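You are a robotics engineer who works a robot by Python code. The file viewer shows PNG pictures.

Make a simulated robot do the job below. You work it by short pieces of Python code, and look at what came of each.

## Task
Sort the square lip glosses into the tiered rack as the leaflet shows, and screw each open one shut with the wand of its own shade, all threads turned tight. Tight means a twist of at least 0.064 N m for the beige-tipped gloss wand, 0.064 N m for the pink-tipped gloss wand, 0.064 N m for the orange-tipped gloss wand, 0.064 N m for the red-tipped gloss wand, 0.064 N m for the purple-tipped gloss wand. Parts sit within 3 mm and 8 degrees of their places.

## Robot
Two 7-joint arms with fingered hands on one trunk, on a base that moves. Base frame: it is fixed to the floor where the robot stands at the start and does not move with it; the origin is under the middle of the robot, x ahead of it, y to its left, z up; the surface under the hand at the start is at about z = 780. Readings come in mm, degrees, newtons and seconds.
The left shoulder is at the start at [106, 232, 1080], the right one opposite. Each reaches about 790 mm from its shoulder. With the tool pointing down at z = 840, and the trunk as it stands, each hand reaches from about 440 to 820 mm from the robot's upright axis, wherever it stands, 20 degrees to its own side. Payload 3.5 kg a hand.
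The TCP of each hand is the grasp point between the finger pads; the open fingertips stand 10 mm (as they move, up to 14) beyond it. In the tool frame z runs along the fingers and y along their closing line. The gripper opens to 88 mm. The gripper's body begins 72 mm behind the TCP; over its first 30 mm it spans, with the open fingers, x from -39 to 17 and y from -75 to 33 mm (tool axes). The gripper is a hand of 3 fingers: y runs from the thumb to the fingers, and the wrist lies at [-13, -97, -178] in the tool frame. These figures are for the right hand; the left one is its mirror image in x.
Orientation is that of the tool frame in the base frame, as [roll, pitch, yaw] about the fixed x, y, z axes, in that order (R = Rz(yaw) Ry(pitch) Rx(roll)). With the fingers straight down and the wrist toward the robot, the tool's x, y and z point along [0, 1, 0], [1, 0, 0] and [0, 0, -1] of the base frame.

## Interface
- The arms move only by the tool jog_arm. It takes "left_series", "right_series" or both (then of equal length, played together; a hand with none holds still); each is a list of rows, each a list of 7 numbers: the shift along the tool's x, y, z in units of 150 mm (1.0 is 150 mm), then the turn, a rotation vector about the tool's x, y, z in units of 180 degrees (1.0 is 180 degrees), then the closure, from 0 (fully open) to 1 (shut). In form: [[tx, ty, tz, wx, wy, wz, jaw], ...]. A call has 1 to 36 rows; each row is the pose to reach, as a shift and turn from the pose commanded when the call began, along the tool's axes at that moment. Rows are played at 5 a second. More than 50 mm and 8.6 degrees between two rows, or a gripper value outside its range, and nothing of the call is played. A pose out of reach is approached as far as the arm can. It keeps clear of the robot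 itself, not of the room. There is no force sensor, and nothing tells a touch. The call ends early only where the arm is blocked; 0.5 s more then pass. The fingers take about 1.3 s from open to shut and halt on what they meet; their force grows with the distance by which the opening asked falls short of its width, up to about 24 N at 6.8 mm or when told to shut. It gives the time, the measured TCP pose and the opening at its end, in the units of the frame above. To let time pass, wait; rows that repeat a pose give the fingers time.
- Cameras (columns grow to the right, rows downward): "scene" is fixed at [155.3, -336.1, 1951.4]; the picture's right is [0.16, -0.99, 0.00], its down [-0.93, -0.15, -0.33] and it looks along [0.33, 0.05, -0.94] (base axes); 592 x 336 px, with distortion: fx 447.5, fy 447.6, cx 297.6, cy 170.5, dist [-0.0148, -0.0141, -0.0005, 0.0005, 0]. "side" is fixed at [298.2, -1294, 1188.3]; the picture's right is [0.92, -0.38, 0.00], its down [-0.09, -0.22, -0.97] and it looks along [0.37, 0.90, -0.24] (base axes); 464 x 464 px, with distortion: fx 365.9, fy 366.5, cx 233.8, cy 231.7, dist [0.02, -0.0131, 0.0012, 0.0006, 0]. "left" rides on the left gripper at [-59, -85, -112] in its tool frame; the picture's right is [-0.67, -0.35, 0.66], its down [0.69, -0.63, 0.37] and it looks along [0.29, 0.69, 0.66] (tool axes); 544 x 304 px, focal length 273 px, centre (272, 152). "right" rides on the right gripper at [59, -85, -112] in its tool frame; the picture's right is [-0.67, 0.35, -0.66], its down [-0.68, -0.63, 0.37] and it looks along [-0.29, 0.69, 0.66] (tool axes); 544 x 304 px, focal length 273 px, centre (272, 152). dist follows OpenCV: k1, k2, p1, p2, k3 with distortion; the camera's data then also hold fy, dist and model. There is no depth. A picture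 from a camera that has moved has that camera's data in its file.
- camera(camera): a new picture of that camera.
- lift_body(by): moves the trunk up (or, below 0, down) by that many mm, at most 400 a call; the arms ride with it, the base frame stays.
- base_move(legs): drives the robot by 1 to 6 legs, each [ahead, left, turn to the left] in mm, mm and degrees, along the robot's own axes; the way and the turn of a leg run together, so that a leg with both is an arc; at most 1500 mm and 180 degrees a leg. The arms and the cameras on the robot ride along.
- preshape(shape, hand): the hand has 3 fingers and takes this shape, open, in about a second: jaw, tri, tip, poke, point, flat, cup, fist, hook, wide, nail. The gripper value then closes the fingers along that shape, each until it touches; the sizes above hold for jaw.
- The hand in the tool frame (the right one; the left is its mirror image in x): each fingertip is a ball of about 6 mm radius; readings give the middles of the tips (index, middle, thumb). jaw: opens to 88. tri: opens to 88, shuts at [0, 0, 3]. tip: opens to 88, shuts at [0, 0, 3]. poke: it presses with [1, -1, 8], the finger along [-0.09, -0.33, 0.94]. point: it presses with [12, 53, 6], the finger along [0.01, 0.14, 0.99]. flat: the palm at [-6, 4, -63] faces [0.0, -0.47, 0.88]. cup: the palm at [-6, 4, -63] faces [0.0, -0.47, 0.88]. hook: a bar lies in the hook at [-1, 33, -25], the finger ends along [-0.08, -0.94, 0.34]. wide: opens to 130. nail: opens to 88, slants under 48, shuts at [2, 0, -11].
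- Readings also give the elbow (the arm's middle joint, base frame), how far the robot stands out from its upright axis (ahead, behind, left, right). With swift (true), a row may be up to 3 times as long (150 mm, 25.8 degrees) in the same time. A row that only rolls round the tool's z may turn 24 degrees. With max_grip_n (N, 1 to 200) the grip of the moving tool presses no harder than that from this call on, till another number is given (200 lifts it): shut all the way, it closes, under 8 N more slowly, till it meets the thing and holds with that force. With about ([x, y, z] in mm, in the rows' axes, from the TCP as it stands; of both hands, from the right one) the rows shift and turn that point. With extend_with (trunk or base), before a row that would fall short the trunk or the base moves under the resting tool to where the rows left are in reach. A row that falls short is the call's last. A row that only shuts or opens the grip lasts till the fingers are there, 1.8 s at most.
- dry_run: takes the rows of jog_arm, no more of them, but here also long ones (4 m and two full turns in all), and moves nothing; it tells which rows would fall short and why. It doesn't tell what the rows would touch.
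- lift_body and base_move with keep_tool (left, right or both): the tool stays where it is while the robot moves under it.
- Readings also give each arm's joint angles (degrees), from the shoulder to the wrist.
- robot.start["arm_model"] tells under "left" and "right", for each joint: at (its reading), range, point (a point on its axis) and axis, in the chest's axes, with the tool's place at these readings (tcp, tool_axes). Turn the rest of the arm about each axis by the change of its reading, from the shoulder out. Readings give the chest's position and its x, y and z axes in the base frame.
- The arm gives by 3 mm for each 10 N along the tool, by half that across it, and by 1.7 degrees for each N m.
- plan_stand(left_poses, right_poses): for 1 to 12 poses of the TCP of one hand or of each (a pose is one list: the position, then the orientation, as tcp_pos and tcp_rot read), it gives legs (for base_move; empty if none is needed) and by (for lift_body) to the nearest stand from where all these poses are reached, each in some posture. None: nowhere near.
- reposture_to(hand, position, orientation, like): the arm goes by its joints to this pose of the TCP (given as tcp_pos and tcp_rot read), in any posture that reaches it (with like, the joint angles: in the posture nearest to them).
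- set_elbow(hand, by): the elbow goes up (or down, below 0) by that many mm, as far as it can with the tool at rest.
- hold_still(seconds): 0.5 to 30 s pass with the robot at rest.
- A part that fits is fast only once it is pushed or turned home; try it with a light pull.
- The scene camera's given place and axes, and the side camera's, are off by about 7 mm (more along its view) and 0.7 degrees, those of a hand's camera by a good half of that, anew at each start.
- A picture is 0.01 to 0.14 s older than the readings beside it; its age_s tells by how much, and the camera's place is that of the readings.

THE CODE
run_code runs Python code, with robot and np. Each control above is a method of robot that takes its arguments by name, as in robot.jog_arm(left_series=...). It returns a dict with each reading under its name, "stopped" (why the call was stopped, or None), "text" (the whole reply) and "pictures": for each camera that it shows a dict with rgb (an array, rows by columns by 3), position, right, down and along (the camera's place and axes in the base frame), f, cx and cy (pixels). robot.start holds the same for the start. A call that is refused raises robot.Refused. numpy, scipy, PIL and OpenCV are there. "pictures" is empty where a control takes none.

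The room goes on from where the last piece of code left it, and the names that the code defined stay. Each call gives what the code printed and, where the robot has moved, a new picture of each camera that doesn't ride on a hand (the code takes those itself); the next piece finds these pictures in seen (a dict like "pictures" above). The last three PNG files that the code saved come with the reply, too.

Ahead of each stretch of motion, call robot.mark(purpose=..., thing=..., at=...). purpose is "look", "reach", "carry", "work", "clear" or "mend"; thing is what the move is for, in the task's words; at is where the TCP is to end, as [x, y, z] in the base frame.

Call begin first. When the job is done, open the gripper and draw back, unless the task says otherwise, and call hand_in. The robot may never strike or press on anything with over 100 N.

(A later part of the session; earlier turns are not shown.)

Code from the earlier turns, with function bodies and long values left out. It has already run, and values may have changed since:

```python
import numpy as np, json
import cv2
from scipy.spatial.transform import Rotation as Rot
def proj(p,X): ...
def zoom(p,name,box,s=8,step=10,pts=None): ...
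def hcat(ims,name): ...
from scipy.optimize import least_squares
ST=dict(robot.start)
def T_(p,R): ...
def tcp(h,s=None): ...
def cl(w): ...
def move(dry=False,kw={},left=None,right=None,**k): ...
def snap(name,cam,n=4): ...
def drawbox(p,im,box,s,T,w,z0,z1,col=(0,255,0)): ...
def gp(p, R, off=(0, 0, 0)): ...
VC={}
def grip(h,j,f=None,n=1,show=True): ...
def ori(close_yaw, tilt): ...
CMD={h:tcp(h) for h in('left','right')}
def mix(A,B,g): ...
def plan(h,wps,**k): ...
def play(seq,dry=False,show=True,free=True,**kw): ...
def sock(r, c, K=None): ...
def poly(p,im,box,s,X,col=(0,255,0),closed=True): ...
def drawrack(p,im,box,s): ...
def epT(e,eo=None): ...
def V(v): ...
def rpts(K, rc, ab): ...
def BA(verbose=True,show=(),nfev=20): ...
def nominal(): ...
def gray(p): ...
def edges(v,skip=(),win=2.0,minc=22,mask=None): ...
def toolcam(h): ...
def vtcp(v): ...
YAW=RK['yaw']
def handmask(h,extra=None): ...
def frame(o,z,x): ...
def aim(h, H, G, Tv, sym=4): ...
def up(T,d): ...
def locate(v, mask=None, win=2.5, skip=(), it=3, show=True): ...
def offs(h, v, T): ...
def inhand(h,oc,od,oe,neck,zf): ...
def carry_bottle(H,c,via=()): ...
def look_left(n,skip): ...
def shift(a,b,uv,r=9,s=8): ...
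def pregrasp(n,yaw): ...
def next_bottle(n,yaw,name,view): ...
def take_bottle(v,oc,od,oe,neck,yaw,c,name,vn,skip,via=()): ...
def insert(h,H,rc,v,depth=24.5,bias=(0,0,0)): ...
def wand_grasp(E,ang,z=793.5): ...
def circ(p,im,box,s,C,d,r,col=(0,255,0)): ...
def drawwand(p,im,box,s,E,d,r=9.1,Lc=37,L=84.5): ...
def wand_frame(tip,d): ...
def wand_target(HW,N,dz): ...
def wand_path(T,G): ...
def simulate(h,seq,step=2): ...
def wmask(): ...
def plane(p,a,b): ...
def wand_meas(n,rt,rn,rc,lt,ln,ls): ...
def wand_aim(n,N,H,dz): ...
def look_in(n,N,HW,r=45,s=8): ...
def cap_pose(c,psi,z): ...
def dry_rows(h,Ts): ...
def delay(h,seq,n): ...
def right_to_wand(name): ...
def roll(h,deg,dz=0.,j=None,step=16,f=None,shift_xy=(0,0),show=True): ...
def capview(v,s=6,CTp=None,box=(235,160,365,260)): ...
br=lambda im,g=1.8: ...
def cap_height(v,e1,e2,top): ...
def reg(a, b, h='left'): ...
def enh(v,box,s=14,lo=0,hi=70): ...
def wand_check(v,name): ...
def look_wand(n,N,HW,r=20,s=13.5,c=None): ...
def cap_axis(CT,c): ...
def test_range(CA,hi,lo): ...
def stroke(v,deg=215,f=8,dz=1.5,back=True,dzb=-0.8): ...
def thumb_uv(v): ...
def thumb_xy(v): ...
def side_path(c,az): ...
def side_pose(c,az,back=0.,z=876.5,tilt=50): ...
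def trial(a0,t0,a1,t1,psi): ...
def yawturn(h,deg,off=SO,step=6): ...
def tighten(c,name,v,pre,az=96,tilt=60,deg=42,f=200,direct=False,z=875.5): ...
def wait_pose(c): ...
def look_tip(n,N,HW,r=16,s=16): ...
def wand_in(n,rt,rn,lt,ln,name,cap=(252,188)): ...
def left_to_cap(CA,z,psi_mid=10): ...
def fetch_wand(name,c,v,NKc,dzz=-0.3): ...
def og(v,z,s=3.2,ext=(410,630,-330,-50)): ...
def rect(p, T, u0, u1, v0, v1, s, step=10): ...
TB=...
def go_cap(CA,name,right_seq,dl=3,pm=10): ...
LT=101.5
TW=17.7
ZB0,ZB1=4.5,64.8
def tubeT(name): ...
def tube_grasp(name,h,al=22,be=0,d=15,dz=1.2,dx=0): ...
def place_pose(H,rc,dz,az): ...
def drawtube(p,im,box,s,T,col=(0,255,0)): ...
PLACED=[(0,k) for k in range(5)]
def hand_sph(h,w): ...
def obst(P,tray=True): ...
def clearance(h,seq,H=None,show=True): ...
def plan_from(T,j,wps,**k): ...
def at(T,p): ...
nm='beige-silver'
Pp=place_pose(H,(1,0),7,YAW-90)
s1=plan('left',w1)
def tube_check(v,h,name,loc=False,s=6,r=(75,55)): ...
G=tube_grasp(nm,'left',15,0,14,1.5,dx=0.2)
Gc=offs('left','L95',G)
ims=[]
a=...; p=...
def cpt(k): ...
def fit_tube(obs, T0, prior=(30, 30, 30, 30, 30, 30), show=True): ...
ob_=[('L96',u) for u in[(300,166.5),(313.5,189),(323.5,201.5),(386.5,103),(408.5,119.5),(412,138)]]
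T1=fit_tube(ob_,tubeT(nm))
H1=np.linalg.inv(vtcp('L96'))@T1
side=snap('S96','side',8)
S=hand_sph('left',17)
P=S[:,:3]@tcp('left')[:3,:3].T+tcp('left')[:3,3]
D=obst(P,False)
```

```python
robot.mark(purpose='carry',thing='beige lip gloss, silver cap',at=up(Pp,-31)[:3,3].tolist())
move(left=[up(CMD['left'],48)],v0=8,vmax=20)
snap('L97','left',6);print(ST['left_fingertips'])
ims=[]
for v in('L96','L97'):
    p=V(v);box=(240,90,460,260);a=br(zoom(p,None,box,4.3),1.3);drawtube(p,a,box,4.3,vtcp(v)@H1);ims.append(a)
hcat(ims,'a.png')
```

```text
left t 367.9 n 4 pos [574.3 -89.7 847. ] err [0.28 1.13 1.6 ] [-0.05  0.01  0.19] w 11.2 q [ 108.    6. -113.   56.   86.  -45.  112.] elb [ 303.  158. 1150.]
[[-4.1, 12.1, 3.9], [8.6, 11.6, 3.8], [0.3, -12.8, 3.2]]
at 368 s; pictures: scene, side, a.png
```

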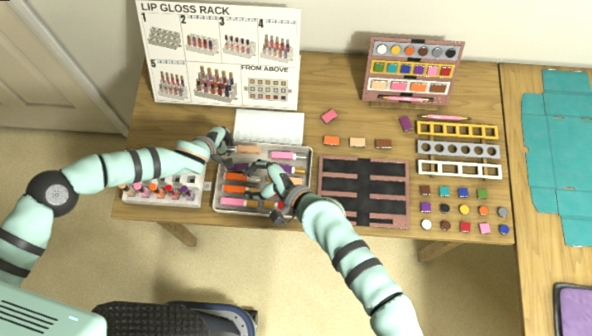

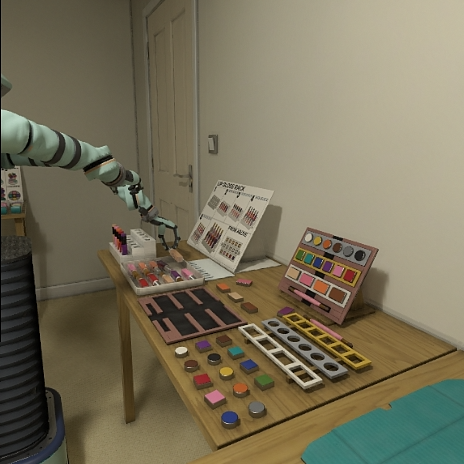

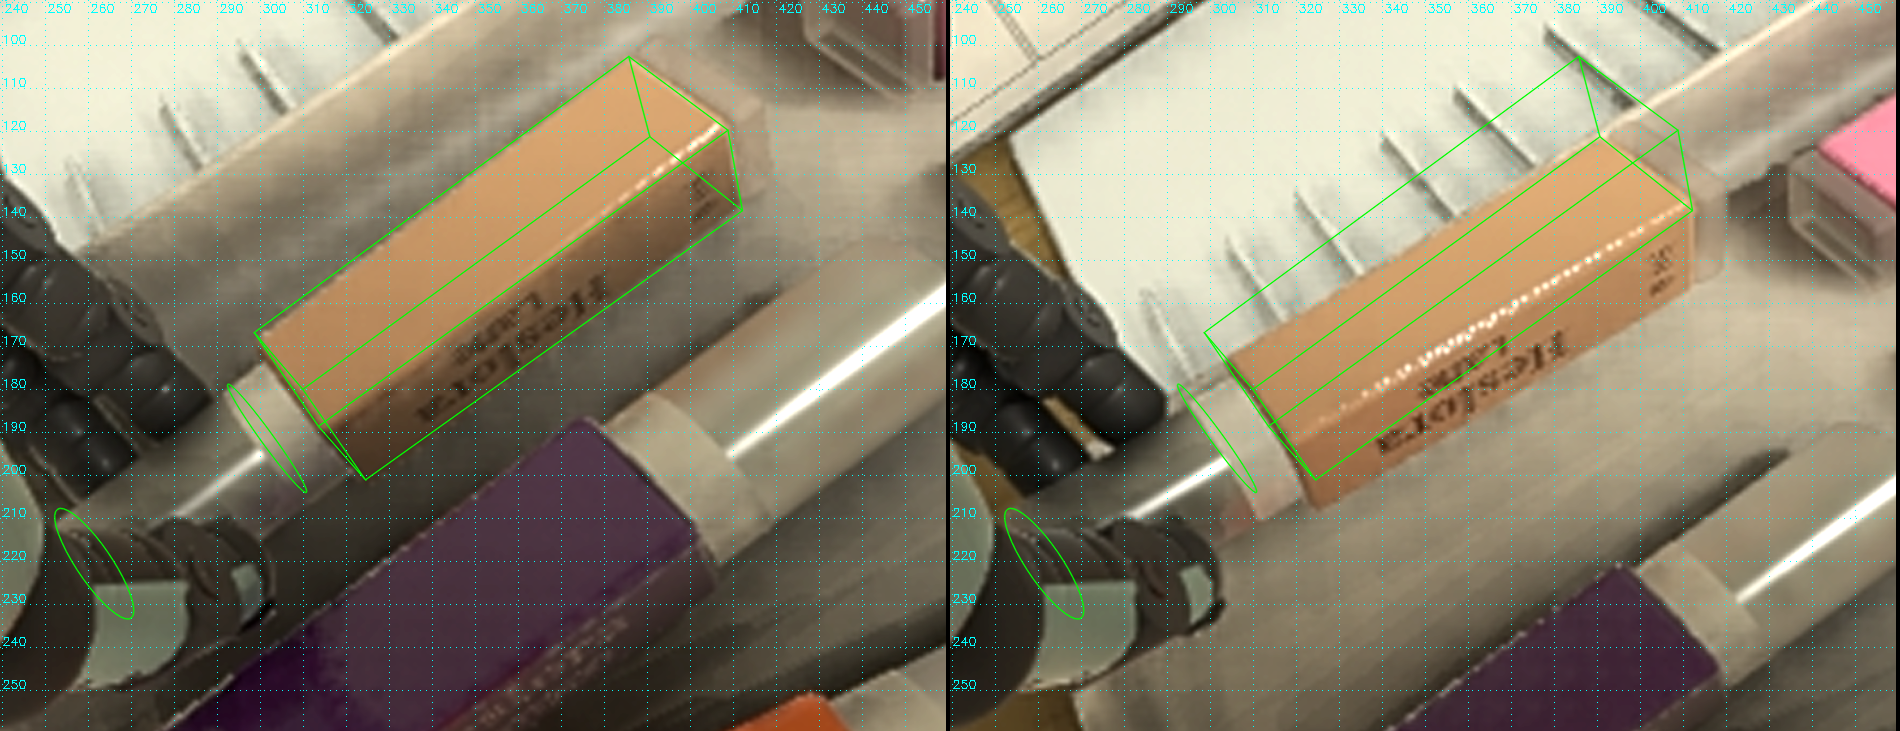

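```python
cs=[(1,-1,2),(-1,-1,2),(-1,1,2),(1,-1,1),(-1,-1,1),(-1,1,1)]
H1b=H1.copy();H1b[:3,3]-=(H1[:3,3]+87.5*H1[:3,2])-[1.5,-0.3,4.2]
T1=fit_tube([('L97',u,k) for u,k in zip([(303.5,173),(317,194),(325,207.5),(390.5,121),(412,138),(411.5,156.5)],cs)],vtcp('L97')@H1b,prior=(1.5,.6,1.5,30,30,30))
H2=np.linalg.inv(vtcp('L97'))@T1;print('grip point in tool',H2[:3,3]+87.5*H2[:3,2],H2[:3,2],H2[:3,0])
Pp=place_pose(H2,(1,0),10,YAW-90);T=CMD['left']
w3=[at(mix(T,Pp,.15),[557,-55,925]),at(mix(T,Pp,.62),[497,60,980]),up(Pp,[0,-8,42]),up(Pp,15),Pp]
s3=plan('left',w3);clearance('left',s3,H2);clearance('left',[(up(Pp,-34),1.0),(up(Pp,-34),cl(26))])
assert 'every row' in play({'left':s3+[(up(Pp,-34),1.)]},dry=True)['text']
play({'left':s3})
def look_tube(n,h,H,rc,loc=True,r=(42,62)):
    ims=[];o='left' if h=='right' else 'right';vs=[h[0].upper()+n,o[0].upper()+n]
    for v,k in zip(vs,(h,o)): snap(v,k,6)
    T=vtcp(vs[0])@H
    for v,k in zip(vs,(h,o)):
        if loc:
            m=handmask(k).astype(np.uint8);p=V(v);pts=[T]+[sock(*q)@T_([0,0,-27],np.eye(3)) for q in PLACED]
            for B in pts:
                uv=proj(p,np.array([[a*11,b*11,z] for a in(-1,1) for b in(-1,1) for z in(-2,LT)])@B[:3,:3].T+B[:3,3]);cv2.fillConvexPoly(m,cv2.convexHull(uv.astype(np.int32)),1)
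            locate(v,m.astype(bool),skip=PLACED)
    T=vtcp(vs[0])@H;S=sock(*rc)
    for v in vs:
        p=V(v);uv=proj(p,[S[:3,3],T[:3,3]+68*T[:3,2]]);c=uv.mean(0);e=np.abs(uv[0]-uv[1])/2+0.3*np.linalg.norm(uv[0]-uv[1])*.75+4;box=(c[0]-e[0],c[1]-e[1],c[0]+e[0],c[1]+e[1]);s=min(950/(2*e[0]),950/(2*e[1]))
        a=br(zoom(p,None,box,s),1.25);drawbox(p,a,box,s,S,20.45,0,0,(255,0,255))
        for k in[(a_,b_,l) for a_ in(-1,1) for b_ in(-1,1) for l in(1,2)]:
            u=(proj(p,T[:3,:3]@cpt(k)+T[:3,3])[0]-[int(box[0]),int(box[1])])*s+(s-1)/2;u=tuple(np.round(u).astype(int).tolist())
            cv2.drawMarker(a,u,(0,255,0),cv2.MARKER_CROSS,9,1);cv2.putText(a,'-+'[k[0]>0]+'-+'[k[1]>0],(u[0]+5,u[1]-4),0,.45,(0,255,0),1)
        ims.append(a)
    hcat(ims,'a.png');print(ST[h+'_fingertips'])
look_tube('98','left',H2,(1,0))
```

```text
d [-0.87  1.88  1.87 11.1  -1.14  1.15] res [-0.7 -0.8  1.4 -0.2 -0.6  2.1 -0.2 -0.3  0.9 -0.5 -0.2  0.8] [(1, -1, 2), (-1, -1, 2), (-1, 1, 2), (1, -1, 1), (-1, -1, 1), (-1, 1, 1)]
grip point in tool [ 3.68 -1.22  5.41] [ 0.9  -0.06 -0.43] [ 0.06  1.   -0.02]
0:tray/15 45 [tray 23] | 1:tier2/0 52 [tray 43] | 2:tier2/0 60 [tier2 64] | 3:tier2/0 65 [tier2 59] | 4:tier2/0 70 [tier2 56] | 5:tier2/0 77 [tier2 48] | 6:tier2/0 85 [tier2 36] | 7:cap03/0 92 [tier2 31] | 8:cap03/0 95 [tier2 35] | 9:cap02/0 97 [tier2 39] | 10:cap02/0 96 [cap03 35] | 11:cap01/0 94 [cap02 31] | 12:cap01/0 91 [cap02 28] | 13:cap01/7 89 [cap01 25] | 14:cap01/7 83 [cap01 26] | 15:cap01/8 80 [cap00 25] | 16:cap01/9 63 [tier2 19] | 17:cap01/9 48 [tier2 12] | 18:cap01/9 38 [tier1 10]
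0:cap01/10 7 | 1:cap01/10 5
20 rows; every row is in reach
left fingertips at the last pose, as now bent (base frame): [[453.0, 140.0, 892.0], [459.0, 140.0, 905.0], [452.0, 165.0, 899.0]]
left t 372.1 n 19 pos [450.2 152.5 931.1] err [-0.83  0.89 -0.77] [-0.02  0.26  0.11] w 11.8 q [ 109.   64. -125.  131.  -11.  -52.   66.] elb [ 226.  432. 1226.]
L98 edges 7 rms 0.68 d [ 0.05  0.01 -0.1 ] [ 0.12 -0.81  0.05] tcp [451.35 150.3  932.03]
R98 edges 52 rms 0.14 d [-0.03 -0.11  0.01] [-0.15  0.07 -0.09] tcp [ 418.83 -193.   1058.89]
[[-4.3, 9.9, 3.4], [9.9, 12.6, 3.2], [-0.7, -12.1, 2.4]]
at 372 s; pictures: scene, side, a.png
```

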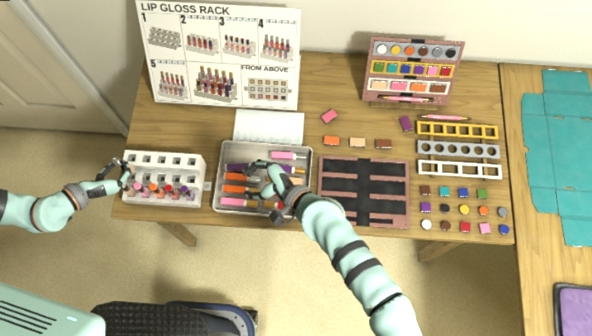

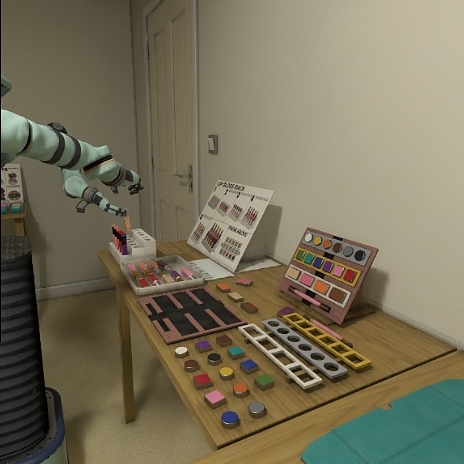

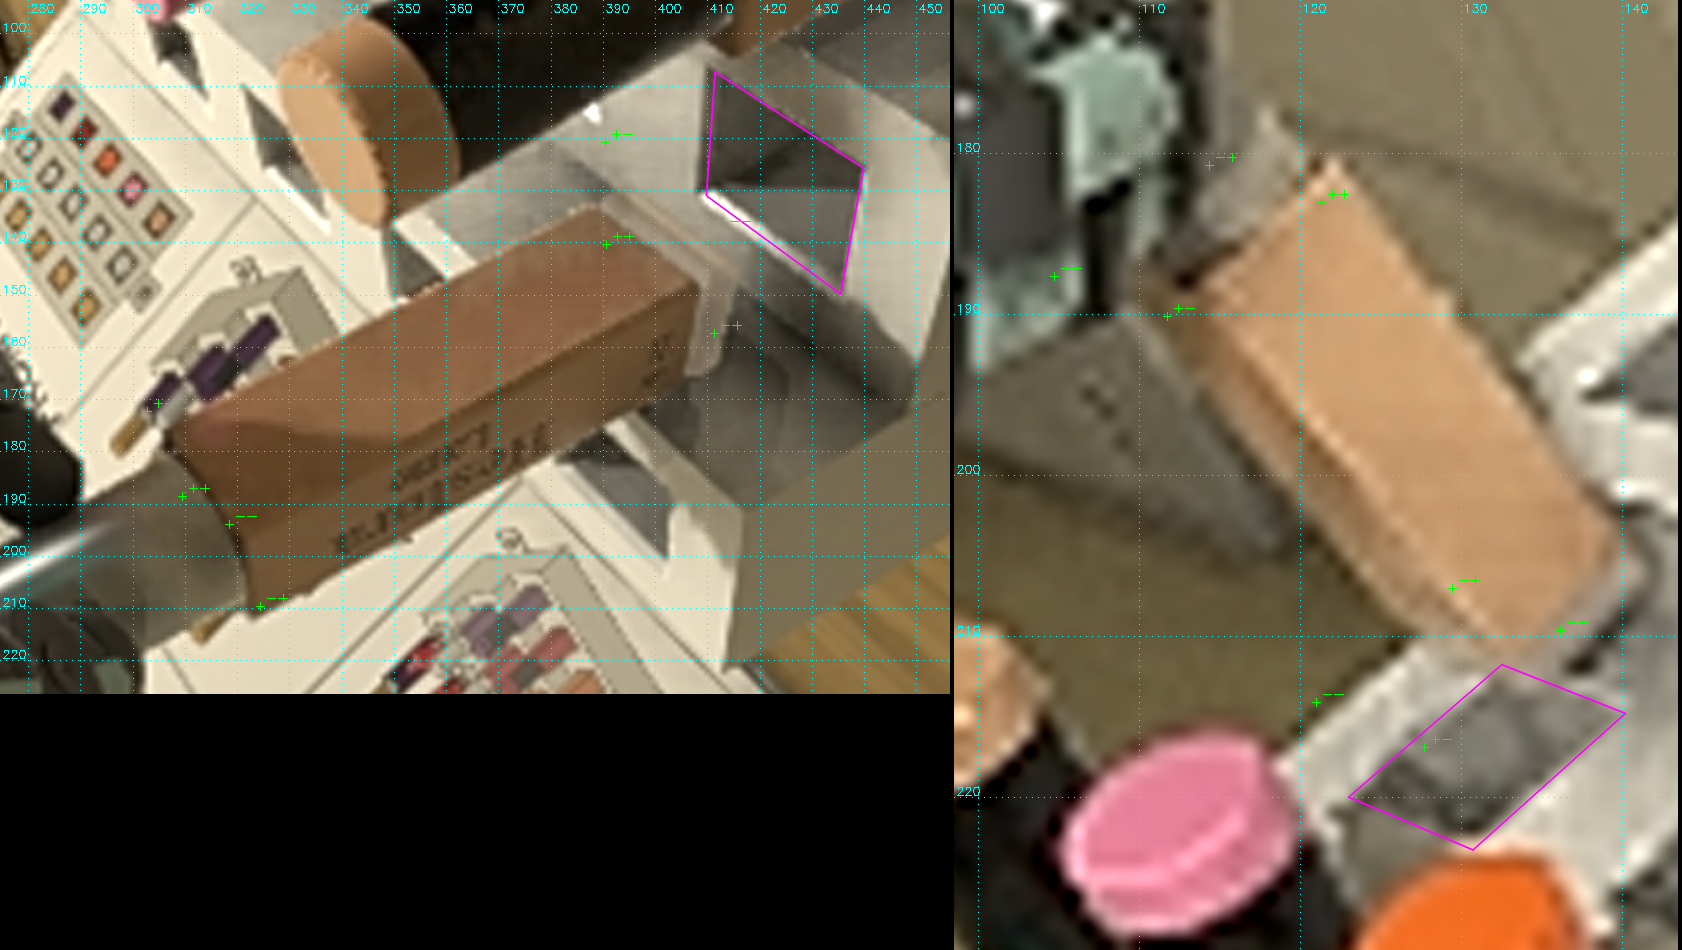

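```python
def tube_meas(n,h,H,rc,A,B):
    o='left' if h=='right' else 'right';va,vb=h[0].upper()+n,o[0].upper()+n
    K=lambda s:(1 if s[0]=='+' else -1,1 if s[1]=='+' else -1,int(s[2]))
    T=fit_tube([(va,u,K(k)) for k,u in A.items()]+[(vb,u,K(k)) for k,u in B.items()],vtcp(va)@H,prior=(4,3,4,30,30,30))
    Hn=np.linalg.inv(vtcp(va))@T;D=np.linalg.inv(sock(*rc))@T
    print('foot-socket',D[:3,3],'lean',np.degrees(D[:2,2]),'yaw',(np.degrees(np.arctan2(D[1,0],D[0,0]))+45)%90-45,'| grip pt',Hn[:3,3]+86.5*Hn[:3,2],'dir',Hn[:3,2],'tilt',np.degrees(np.arcsin(-Hn[2,2])))
    return Hn
H3=tube_meas('98','left',H2,(1,0),{'+-2':(305.5,176.5),'-+2':(323.5,211.5),'+-1':(388,132.5),'--1':(408.5,147.5),'-+1':(406,166)},{'+-2':(113.8,189),'++2':(122,180.3),'+-1':(132,211.8),'++1':(139.5,203.7),'--1':(126,208.8)})
def show_fit(n,h,H,rc,f='a.png'):
    ims=[];o='left' if h=='right' else 'right';vs=[h[0].upper()+n,o[0].upper()+n];T=vtcp(vs[0])@H;S=sock(*rc)
    for v in vs:
        p=V(v);uv=proj(p,[S[:3,3],T[:3,3]+68*T[:3,2]]);c=uv.mean(0);e=np.abs(uv[0]-uv[1])/2+0.3*np.linalg.norm(uv[0]-uv[1])*.75+4;box=(c[0]-e[0],c[1]-e[1],c[0]+e[0],c[1]+e[1]);s=min(850/(2*e[0]),850/(2*e[1]))
        a=br(zoom(p,None,box,s),1.25);drawbox(p,a,box,s,S,20.45,0,0,(255,0,255));drawtube(p,a,box,s,T);drawbox(p,a,box,s,T,TW,0,0,(255,255,0));ims.append(a)
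    hcat(ims,f)
show_fit('98','left',H3,(1,0))
```

```text
d [-1.15  0.82  0.88  6.45 -1.86  0.91] res [-1.5 -0.3 -0.1  2.9 -0.3 -0.9  1.2  0.1  0.1  1.5 -0.4 -0.4  0.2  0.3  1.1  0.8  1.2  1.   0.4  1.5] [(1, -1, 2), (-1, 1, 2), (1, -1, 1), (-1, -1, 1), (-1, 1, 1), (1, -1, 2), (1, 1, 2), (1, -1, 1), (1, 1, 1), (-1, -1, 1)]
foot-socket [10.28 -3.09 11.54] lean [-6.14  1.92] yaw 0.7636327289559972 | grip pt [ 3.86 -2.36  6.22] dir [ 0.85 -0.09 -0.52] tilt 31.611347848360854
at 372 s; pictures: a.png
```

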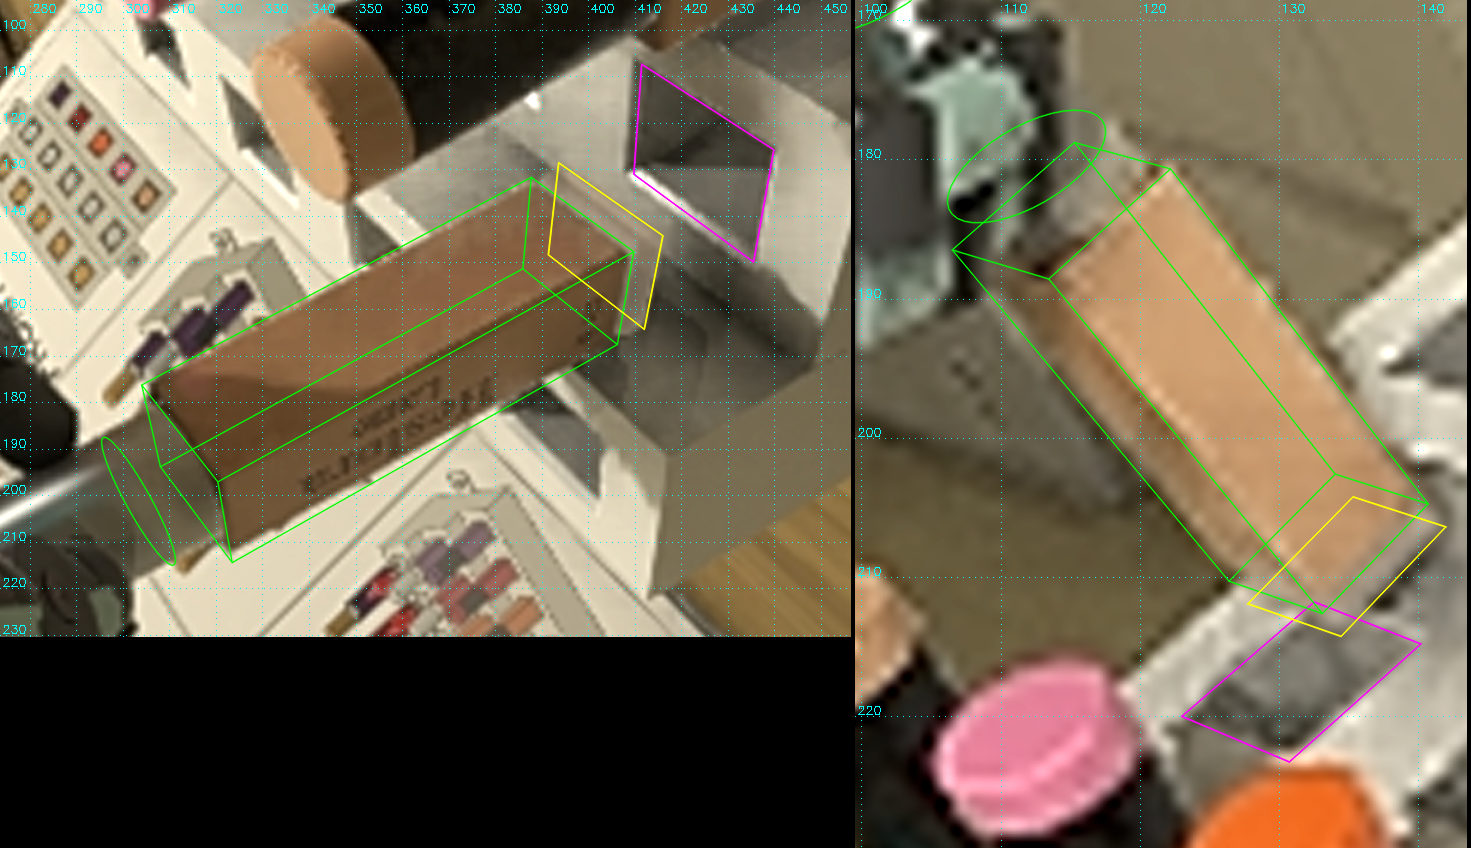

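```python
TW=16.9
H3=tube_meas('98','left',H2,(1,0),{'+-2':(305.5,176.5),'-+2':(323.5,211.5),'+-1':(388,132.5),'--1':(408.5,147.5),'-+1':(406,166)},{'+-2':(113.8,189),'++2':(122,180.3),'+-1':(132,211.8),'++1':(139.5,203.7),'--1':(126,208.8)})
move(left=[aim('left',H3,up(sock(1,0),4.5),vtcp('L98'))],kw=dict(free=False))
look_tube('99','left',H3,(1,0));show_fit('99','left',H3,(1,0),'b.png')
D=np.linalg.inv(sock(1,0))@vtcp('L99')@H3;print(D[:3,3],np.degrees(D[:2,2]))
```

```text
d [-0.92  0.58  0.65  6.65 -1.79  1.75] res [-1.  -0.  -0.4  1.5  0.2 -0.2  0.6 -0.3 -0.   0.6 -0.2 -0.5 -0.1  0.6  1.3  0.6  1.   1.1  0.8  1.5] [(1, -1, 2), (-1, 1, 2), (1, -1, 1), (-1, -1, 1), (-1, 1, 1), (1, -1, 2), (1, 1, 2), (1, -1, 1), (1, 1, 1), (-1, -1, 1)]
foot-socket [10.36 -3.15 11.35] lean [-6.35  1.81] yaw 1.6013039113870775 | grip pt [ 3.57 -2.12  6.1 ] dir [ 0.85 -0.09 -0.53] tilt 31.82806025946654
left t 373.6 n 3 pos [449.9 152.9 927. ] err [0.   0.51 0.87] [0.23 0.22 0.1 ] w 11.8 q [ 114.   64. -127.  129.   -8.  -42.   63.] elb [ 228.  422. 1242.]
L99 edges 24 rms 0.72 d [-0.05  0.03  0.22] [-0.21  0.38  0.59] tcp [450.21 152.12 927.24]
R99 edges 51 rms 0.15 d [-0.04 -0.11  0.01] [-0.15  0.08 -0.12] tcp [ 418.79 -192.93 1058.88]
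[[-4.3, 9.9, 3.4], [9.9, 12.6, 3.2], [-0.7, -12.1, 2.4]]
[0.14 2.11 5.3 ] [-0.15 -0.55]
at 374 s; pictures: scene, side, a.png, b.png
```

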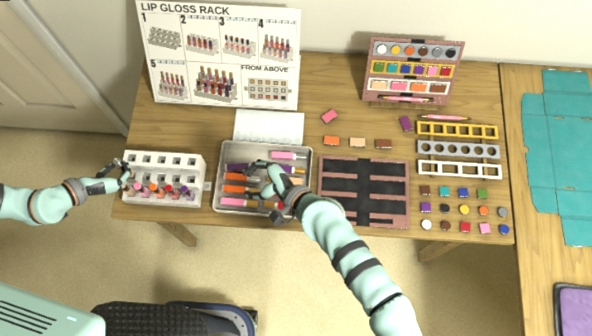

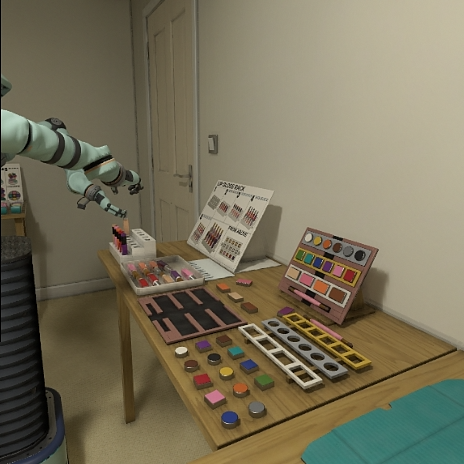

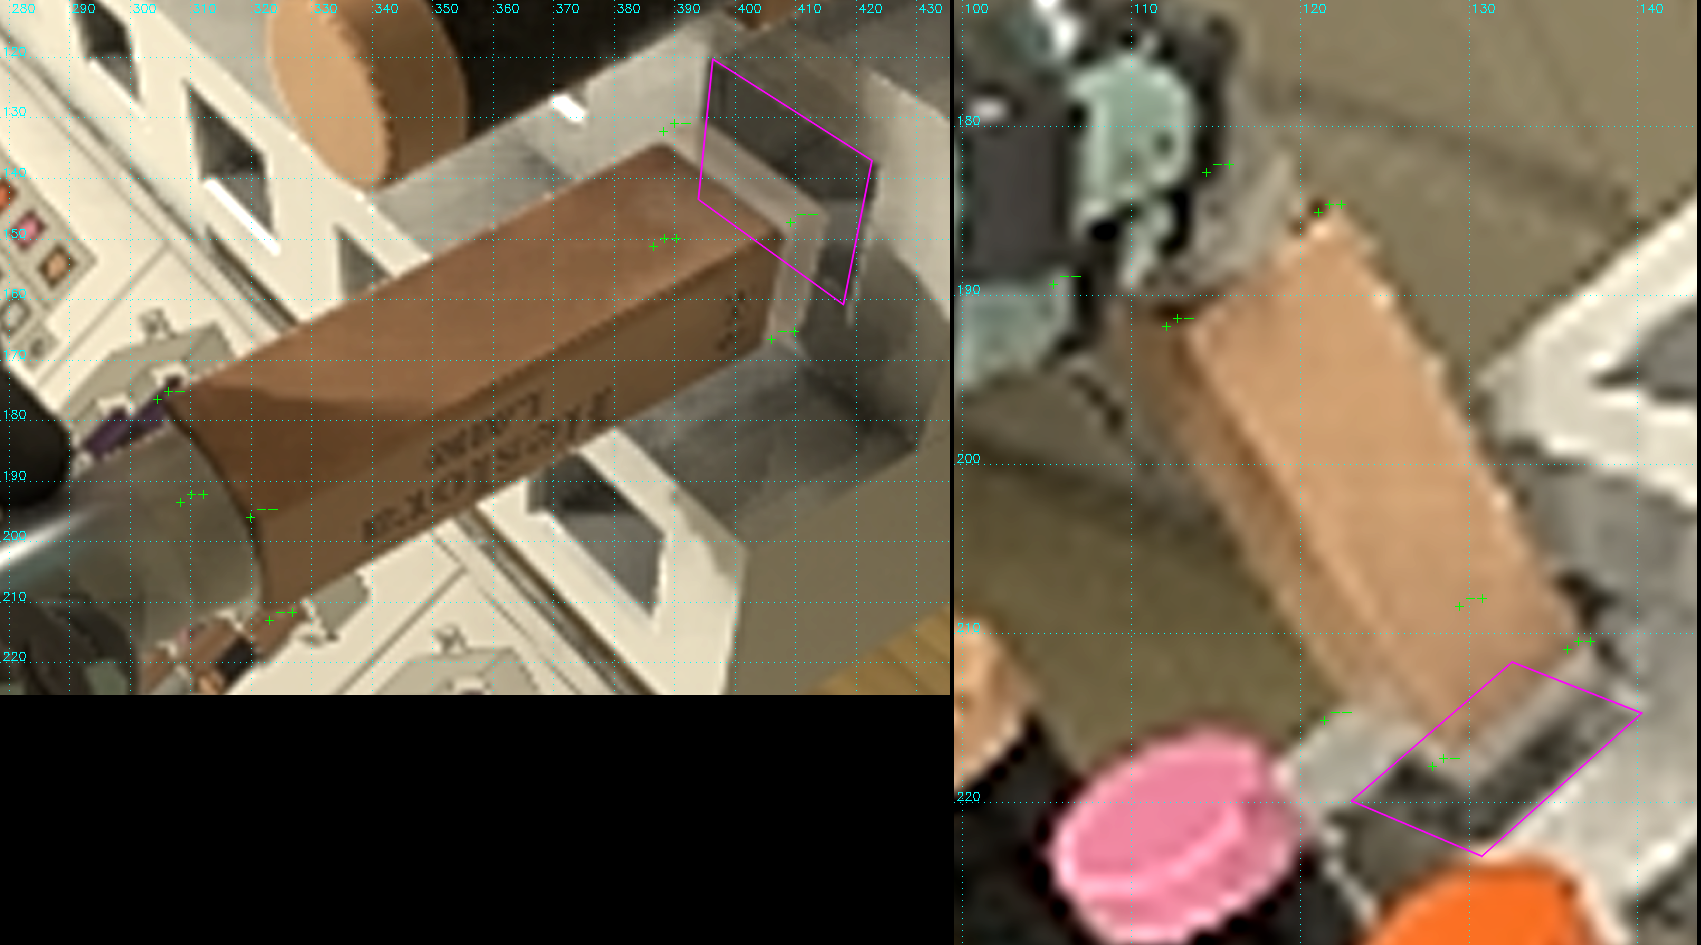

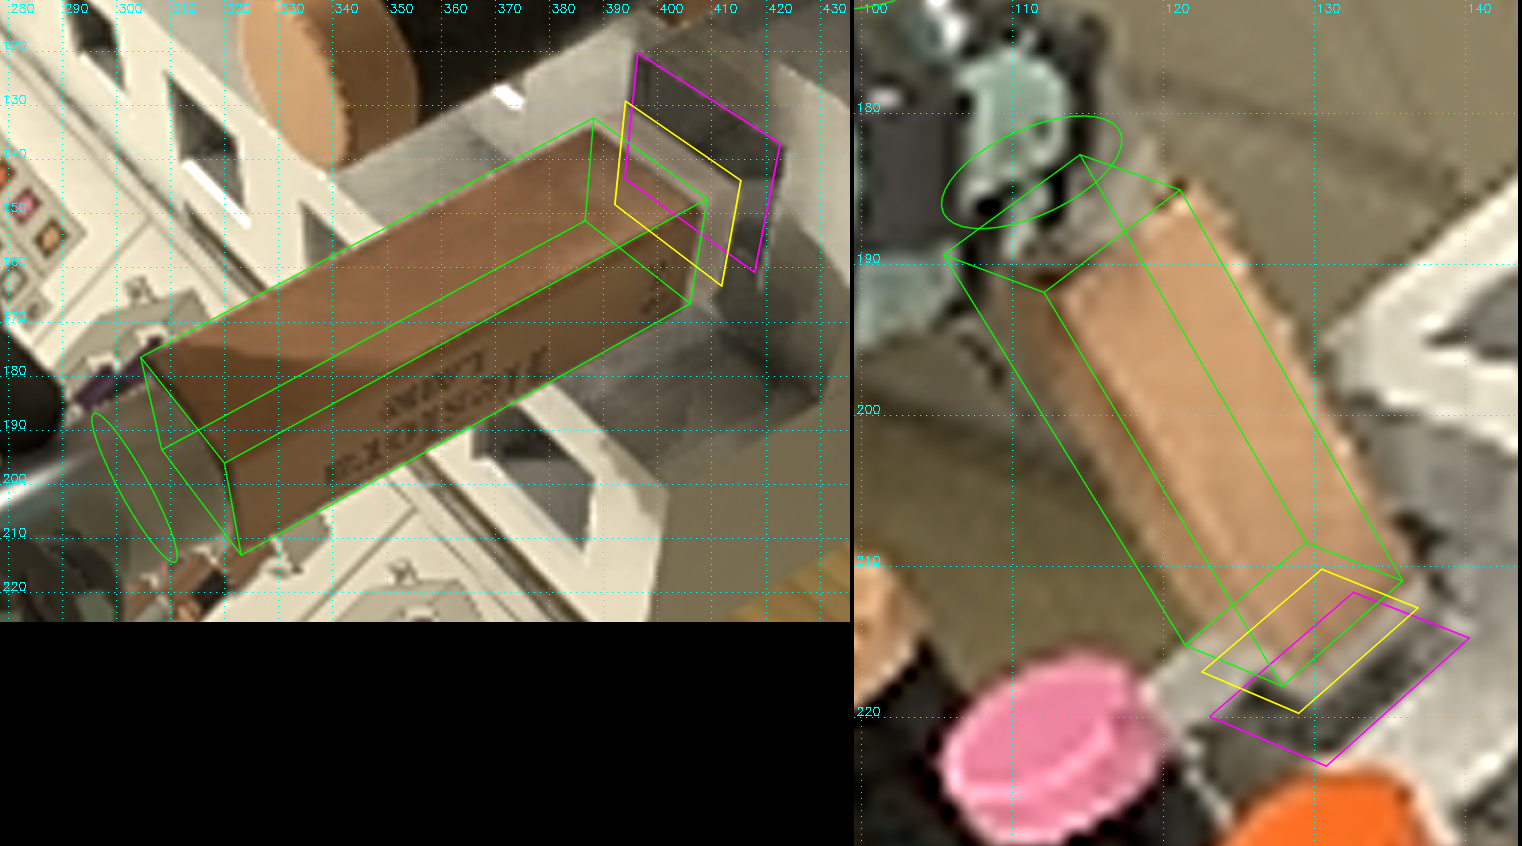

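```python
def tube_in(n,h,H,rc,name,bias=(0,0,0),depth=25.0,wopen=26):
    v=h[0].upper()+n;Tv=vtcp(v);G=up(aim(h,H,up(sock(*rc),2),Tv),bias)
    uv=proj(V(v),(Tv@H@np.append(cpt((0,0,2)),1))[:3])[0];uv=(int(uv[0]),int(uv[1]))
    move(**{h:[G,up(G,-11)]},vmax=6,v0=3,v1=4,blend=1,kw=dict(free=False))
    snap(v+'b',h);sh=shift(v,v+'b',uv,16,8);print('shift',sh)
    if np.abs(sh[0]).max()>2: show_now(n+'b',h,H,rc);return False
    move(**{h:[up(G,-2-depth)]},vmax=8,v0=5,v1=3,kw=dict(free=False))
    snap(v+'c',h);print('shift',shift(v,v+'c',uv,16,8))
    robot.mark(purpose='clear',thing=name,at=up(CMD[h],40)[:3,3].tolist())
    grip(h,cl(wopen));PLACED.append(rc);show_now(n+'d',h,H,rc);return True
def show_now(n,h,H,rc):
    ims=[];T=up(sock(*rc),-27)
    for k in(h,'left' if h=='right' else 'right'):
        v=k[0].upper()+n;snap(v,k);VC[v]=VC.get(v[:-1],np.zeros(6)).copy();p=V(v)
        uv=proj(p,[T[:3,3]+[0,0,20],T[:3,3]+[0,0,LT]]);c=uv.mean(0);e=np.abs(uv[0]-uv[1])/2+0.25*np.linalg.norm(uv[0]-uv[1])+4;box=(c[0]-e[0],c[1]-e[1],c[0]+e[0],c[1]+e[1]);s=min(750/(2*e[0]),750/(2*e[1]))
        a=br(zoom(p,None,box,s),1.25);drawtube(p,a,box,s,T);ims.append(a)
    hcat(ims,'a.png')
H4=tube_meas('99','left',H3,(1,0),{'+-2':(305.5,177),'-+2':(323.5,212.3),'+-1':(387.8,134),'--1':(408,149),'-+1':(405,167.5)},{'+-2':(113,192),'++2':(121.8,184.8),'+-1':(129,217.6),'++1':(136.8,210),'--1':(122.3,214.3)})
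print(tube_in('99','left',H4,(1,0),'beige lip gloss, silver cap'))
```

```text
d [ 0.28  0.68 -0.41  0.96 -0.34 -0.65] res [-0.3 -0.2 -0.3  0.9  0.  -0.3  0.6 -0.2 -0.   0.3 -0.1 -0.3  0.   0.1  0.2 -0.2  0.3  0.4  0.6  0.4] [(1, -1, 2), (-1, 1, 2), (1, -1, 1), (-1, -1, 1), (-1, 1, 1), (1, -1, 2), (1, 1, 2), (1, -1, 1), (1, 1, 1), (-1, -1, 1)]
foot-socket [2.26 1.31 4.9 ] lean [-1.1  -0.21] yaw -0.7173479236391529 | grip pt [ 3.6  -1.83  6.89] dir [ 0.84 -0.09 -0.54] tilt 32.78010370754275
left t 374.7 n 4 pos [449.3 149.9 912.6] err [-0.14 -1.35  0.19] [ 0.24 -0.03  0.19] w 11.8 q [ 111.   62. -126.  128.   -8.  -43.   64.] elb [ 234.  422. 1233.]
shift (array([1, 5]), 0.52)
False
at 375 s; pictures: scene, side, a.png
```

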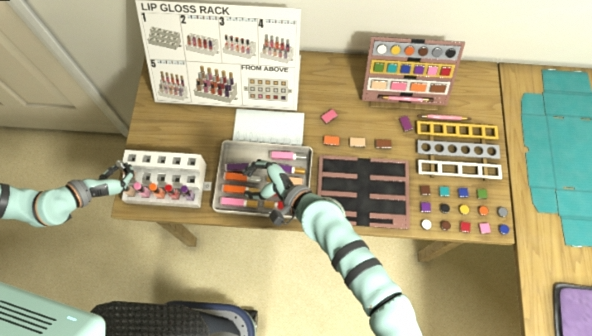

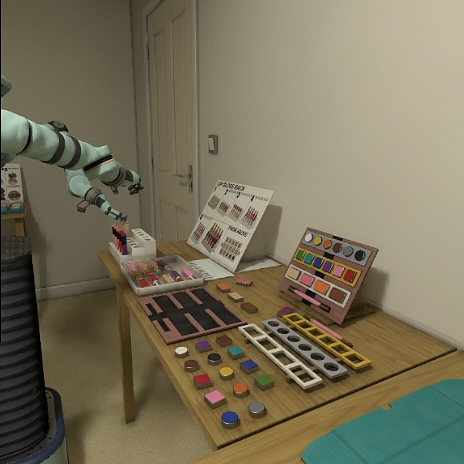

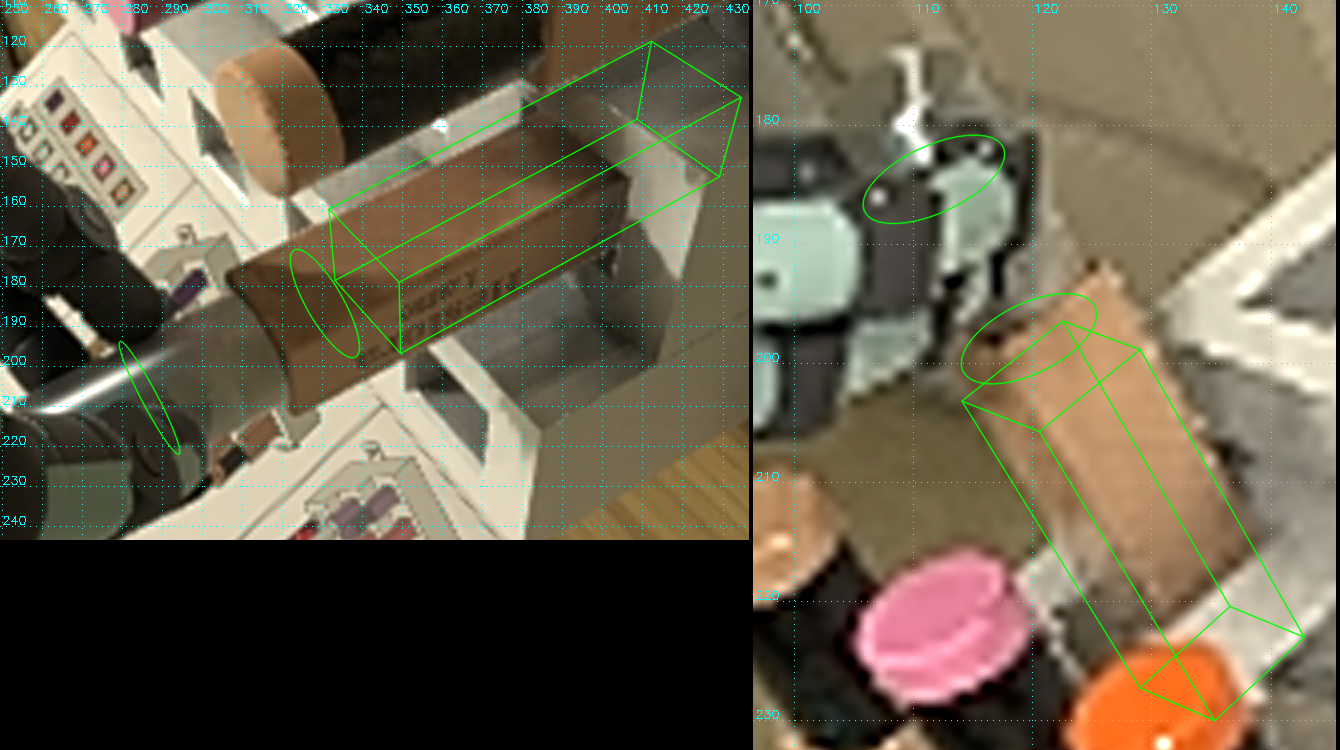

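```python
def body_top(v,H):
    # where along the tube (mm) the colour ends, seen in the hand's own camera
    p=V(v);T=vtcp(v)@H;zs=np.arange(48,80,.25);o=np.linalg.inv(T)@np.append(p['position'],1);n=o[:2]/np.linalg.norm(o[:2]);t=np.array([-n[1],n[0]]);pr=[]
    for k in(-4,-2,0,2,4):
        xy=n*7.5+t*k;uv=proj(p,np.array([[*xy,z] for z in zs])@T[:3,:3].T+T[:3,3]).astype(np.float32)
        c=cv2.remap(p['rgb'].astype(np.float32),uv[None,:,0],uv[None,:,1],cv2.INTER_LINEAR)[0];pr.append(c/c.sum(1,keepdims=True))
    c=np.mean(pr,0);d=np.linalg.norm(c-c[:12].mean(0),axis=1);i=np.argmax(d>0.5*np.percentile(d,85));return zs[i]
print([body_top(v,H4) for v in('L99','L99b')])
move(left=[up(CMD['left'],[0,.6,-16])],vmax=8,v0=5,v1=3,kw=dict(free=False))
snap('L99c','left');print(body_top('L99c',H4))
robot.mark(purpose='clear',thing='beige lip gloss, silver cap',at=up(CMD['left'],[-50,60,40])[:3,3].tolist())
grip('left',cl(26));PLACED.append((1,0));show_now('99d','left',H4,(1,0))
def tube_in(n,h,H,rc,name,bias=(0,0,0),depth=25.0,wopen=26):
    v=h[0].upper()+n;Tv=vtcp(v);G=up(aim(h,H,up(sock(*rc),2),Tv),bias)
    move(**{h:[G,up(G,-11)]},vmax=6,v0=3,v1=4,blend=1,kw=dict(free=False))
    snap(v+'b',h);z0,z1=body_top(v,H),body_top(v+'b',H);print('colour end',z0,z1)
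    if abs(z1-z0)>2: show_now(n+'b',h,H,rc);return False
    move(**{h:[up(G,-2-depth)]},vmax=8,v0=5,v1=3,kw=dict(free=False))
    snap(v+'c',h);print('colour end',body_top(v+'c',H))
    robot.mark(purpose='clear',thing=name,at=up(CMD[h],40)[:3,3].tolist())
    grip(h,cl(wopen));PLACED.append(rc);show_now(n+'d',h,H,rc);return True
```

```text
[np.float64(65.0), np.float64(65.0)]
left t 375.7 n 3 pos [449.2 151.5 897.6] err [-0.24 -0.35  1.19] [0.03 0.09 0.25] w 11.9 q [ 108.   61. -126.  127.   -9.  -44.   64.] elb [ 236.  426. 1219.]
65.0
left w 24.4 [[-4.4, 17.7, 3.1], [9.9, 19.4, 3.6], [0.8, -18.7, 3.2]] [449.3 151.4 897.8] None
at 377 s; pictures: scene, side, a.png
```

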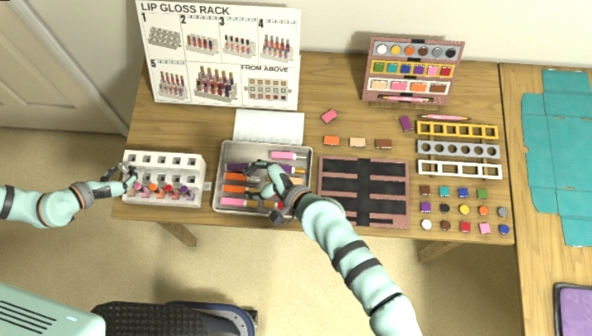

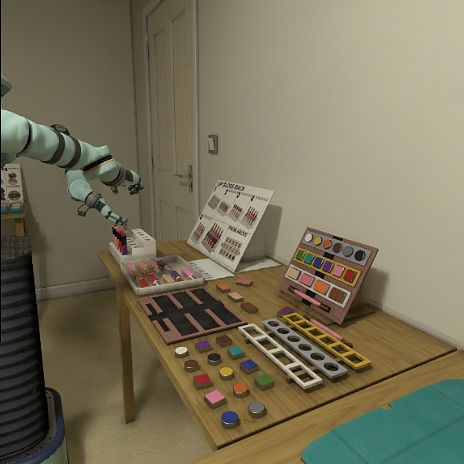

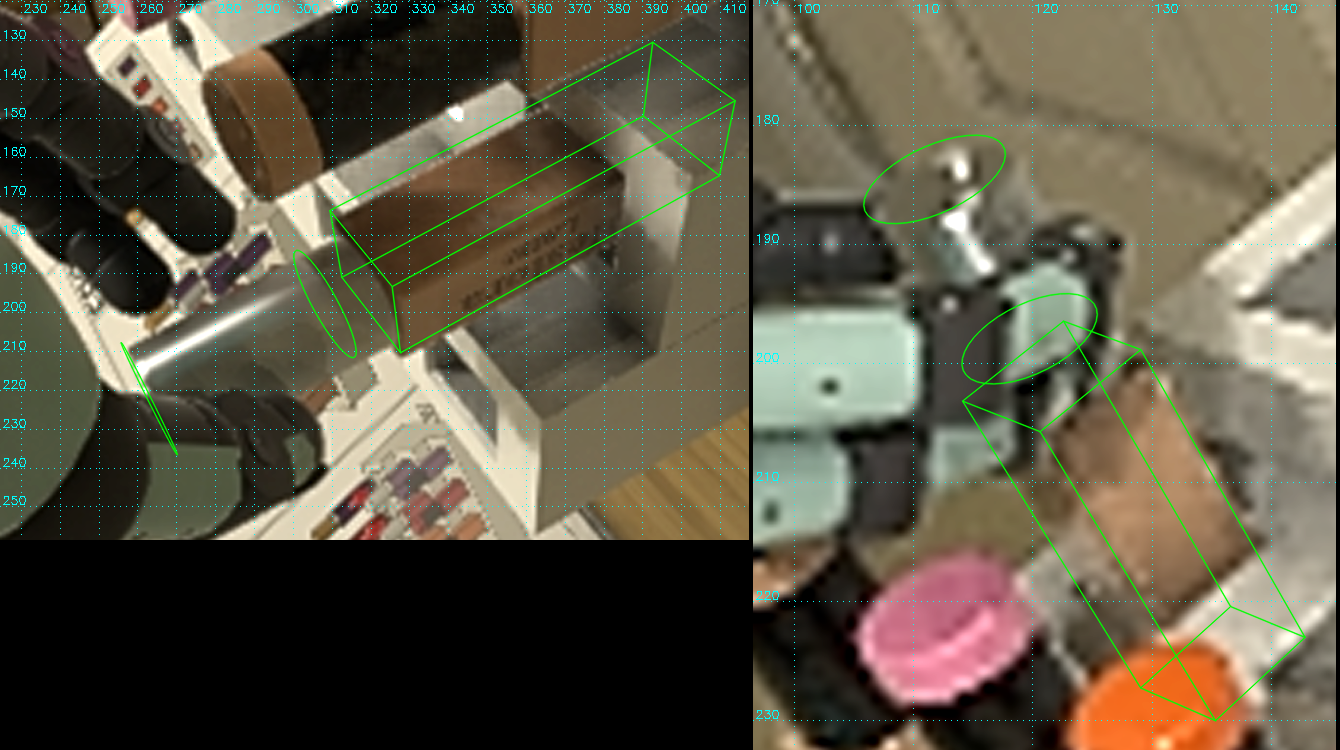

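```python
def Hpred(name,h,G,tilt=34,skew=-0.07,d=15):
    H=np.linalg.inv(G)@tubeT(name);sg=np.sign(H[0,2]);u=np.array([sg*np.cos(np.radians(tilt)),0,-np.sin(np.radians(tilt))]);u[1]=skew;u/=np.linalg.norm(u)
    R=Rot.align_vectors([u],[H[:3,2]])[0].as_matrix()@H[:3,:3];g=H[:3,3]+(LT-d)*H[:3,2]+[0,-1,1.5]
    return T_(g-(LT-d)*u,R)
def carry_path(T,Pp,rc):
    top=960+22*(rc[0]-1)
    a=T[:3,3];b=Pp[:3,3]
    return [up(T,42),at(mix(T,Pp,.25),[a[0]*.8+b[0]*.2,a[1]+.2*(b[1]-a[1])-10,910]),at(mix(T,Pp,.8),[b[0]+3,max(b[1]-70,min(-60,b[1]-50)),top+22]),at(Pp,[b[0],b[1]-8,top+18]),up(Pp,14),Pp]
LO=gp([470,205,1052],ori(YAW-90+4,50))
TL=CMD['left'];sl=plan('left',[up(TL@T_([0,0,-18],np.eye(3)),14),(LO,cl(26))],blend=15)
clearance('left',sl)
nm='purple-silver';rc=TB[nm][4];G=tube_grasp(nm,'right',20,0,15,0.8);T=CMD['right']
s1=plan('right',[(at(mix(T,G,.85),[535,-172,900]),cl(20.5)),up(G,50),up(G,24)]);s2=plan_from(up(G,24),cl(20.5),[G])
Hp=Hpred(nm,'right',G);Pp=place_pose(Hp,rc,12,YAW+90);print(Pp)
s3=plan_from(G,1.0,carry_path(G,Pp,rc))
clearance('right',s1);clearance('right',s3,Hp);clearance('right',[(up(Pp,-37),1.0),(up(Pp,-37),cl(26))])
play({'right':s1+s2+s3+[(up(Pp,-37),1.)]},dry=True);simulate('right',s1+s2+s3+[(up(Pp,-37),1.)],3)
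play({'right':s1,'left':sl},dry=True);
```

```text
0:cap10/0 10 | 1:cap10/7 21 | 2:cap10/7 53 | 3:cap10/7 82 | 4:cap10/7 105 | 5:cap10/7 122 | 6:cap10/7 132
[[ -0.55  -0.1    0.83 467.01]
 [ -0.12   0.99   0.05  -5.36]
 [ -0.83  -0.07  -0.56 934.92]
 [  0.     0.     0.     1.  ]]
0:cap04/15 221 | 1:tray/15 201 | 2:tray/15 170 | 3:tray/15 138 | 4:tray/15 106 | 5:tray/15 76 | 6:tray/15 50 | 7:tray/15 28 | 8:tray/15 12 | 9:tray/15 3
0:tray/15 -3 [tray -24] | 1:tray/15 27 [tray 2] | 2:tray/15 47 [tray 15] | 3:tray/0 67 [tray 28] | 4:tray/0 85 [tray 41] | 5:tray/0 98 [tier2 40] | 6:tray/0 106 [tier2 36] | 7:tier2/7 103 [tier2 33] | 8:tier2/7 101 [tier2 31] | 9:tier2/7 101 [tier2 31] | 10:cap04/7 100 [tier2 33] | 11:cap04/7 96 [cap04 33] | 12:cap04/7 94 [cap04 29] | 13:cap04/7 93 [cap04 25] | 14:cap04/7 88 [cap04 21] | 15:cap04/7 85 [cap04 21] | 16:cap04/7 82 [cap04 22] | 17:cap04/7 66 [tier2 20] | 18:cap03/9 52 [tier2 13] | 19:cap03/9 43 [tier1 12]
0:cap03/10 10 | 1:cap03/10 9
33 rows; right hand would fall short: row 15, 16, 17, 18, 19 (row 15: joint 3, 5 at its end (1 is at the shoulder); short by 12.0 mm and 4.0 degrees; another posture of the arm reaches the last pose; with extend_with the robot looks for a place from which the rows are in reach)
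right fingertips at the last pose, as now bent (base frame): [[464.0, 15.0, 892.0], [472.0, 17.0, 904.0], [470.0, -27.0, 900.0]]
[ 431. -192. 1043.] [ 108.  107. -110.  125.  158.  -17.    3.] 0.0 elb [ 135. -513. 1230.] wr [ 356. -355. 1137.]
[ 494. -180.  956.] [ 128.   80. -145.  115.  120.    4.   34.] 0.1 elb [ 238. -438. 1280.] wr [ 409. -305. 1091.]
[ 542. -167.  867.] [ 121.   56. -145.  103.  157.   16.   -0.] 42.1 elb [ 315. -342. 1267.] wr [ 453. -232. 1040.]
[ 546. -164.  820.] [ 113.   51. -145.   98.  159.   20.   -4.] 19.7 elb [ 334. -328. 1230.] wr [ 455. -232.  988.]
[ 546. -164.  815.] [ 112.   51. -145.   98.  159.   20.   -4.] 16.5 elb [ 336. -328. 1226.] wr [ 455. -234.  982.]
[ 537. -151.  882.] [ 125.   54. -145.  108.  162.   24.  -26.] 50.5 elb [ 313. -327. 1283.] wr [ 434. -203. 1054.]
[ 520. -128.  923.] [ 131.   55. -145.  117.  162.   32.  -51.] 44.8 elb [ 298. -325. 1311.] wr [ 403. -183. 1084.]
[498. -98. 949.] [ 134.   55. -145.  124.  162.   39.  -74.] 11.8 elb [ 291. -322. 1322.] wr [ 373. -172. 1090.]
[477. -69. 974.] [ 138.   52. -145.  129.  159.   44.  -91.] 0.4 elb [ 284. -308. 1339.] wr [ 346. -156. 1103.]
[468. -30. 979.] [ 139.   46. -143.  129.  154.   46. -106.] 0.0 elb [ 290. -276. 1341.] wr [ 337. -129. 1099.]
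[467.  -6. 945.] [ 131.   41. -139.  126.  152.   51. -116.] 0.0 elb [ 316. -254. 1308.] wr [ 337. -109. 1061.]
[467.  -5. 898.] [ 120.   40. -136.  123.  149.   55. -122.] 0.0 elb [ 340. -261. 1258.] wr [ 337. -109. 1014.]
10 rows; every row is in reach
left fingertips at the last pose, as now bent (base frame): [[471.0, 186.0, 1048.0], [481.0, 187.0, 1059.0], [469.0, 224.0, 1052.0]]
right fingertips at the last pose, as now bent (base frame): [[567.0, -158.0, 822.0], [567.0, -172.0, 817.0], [524.0, -165.0, 821.0]]
at 377 s; pictures: scene, side
```

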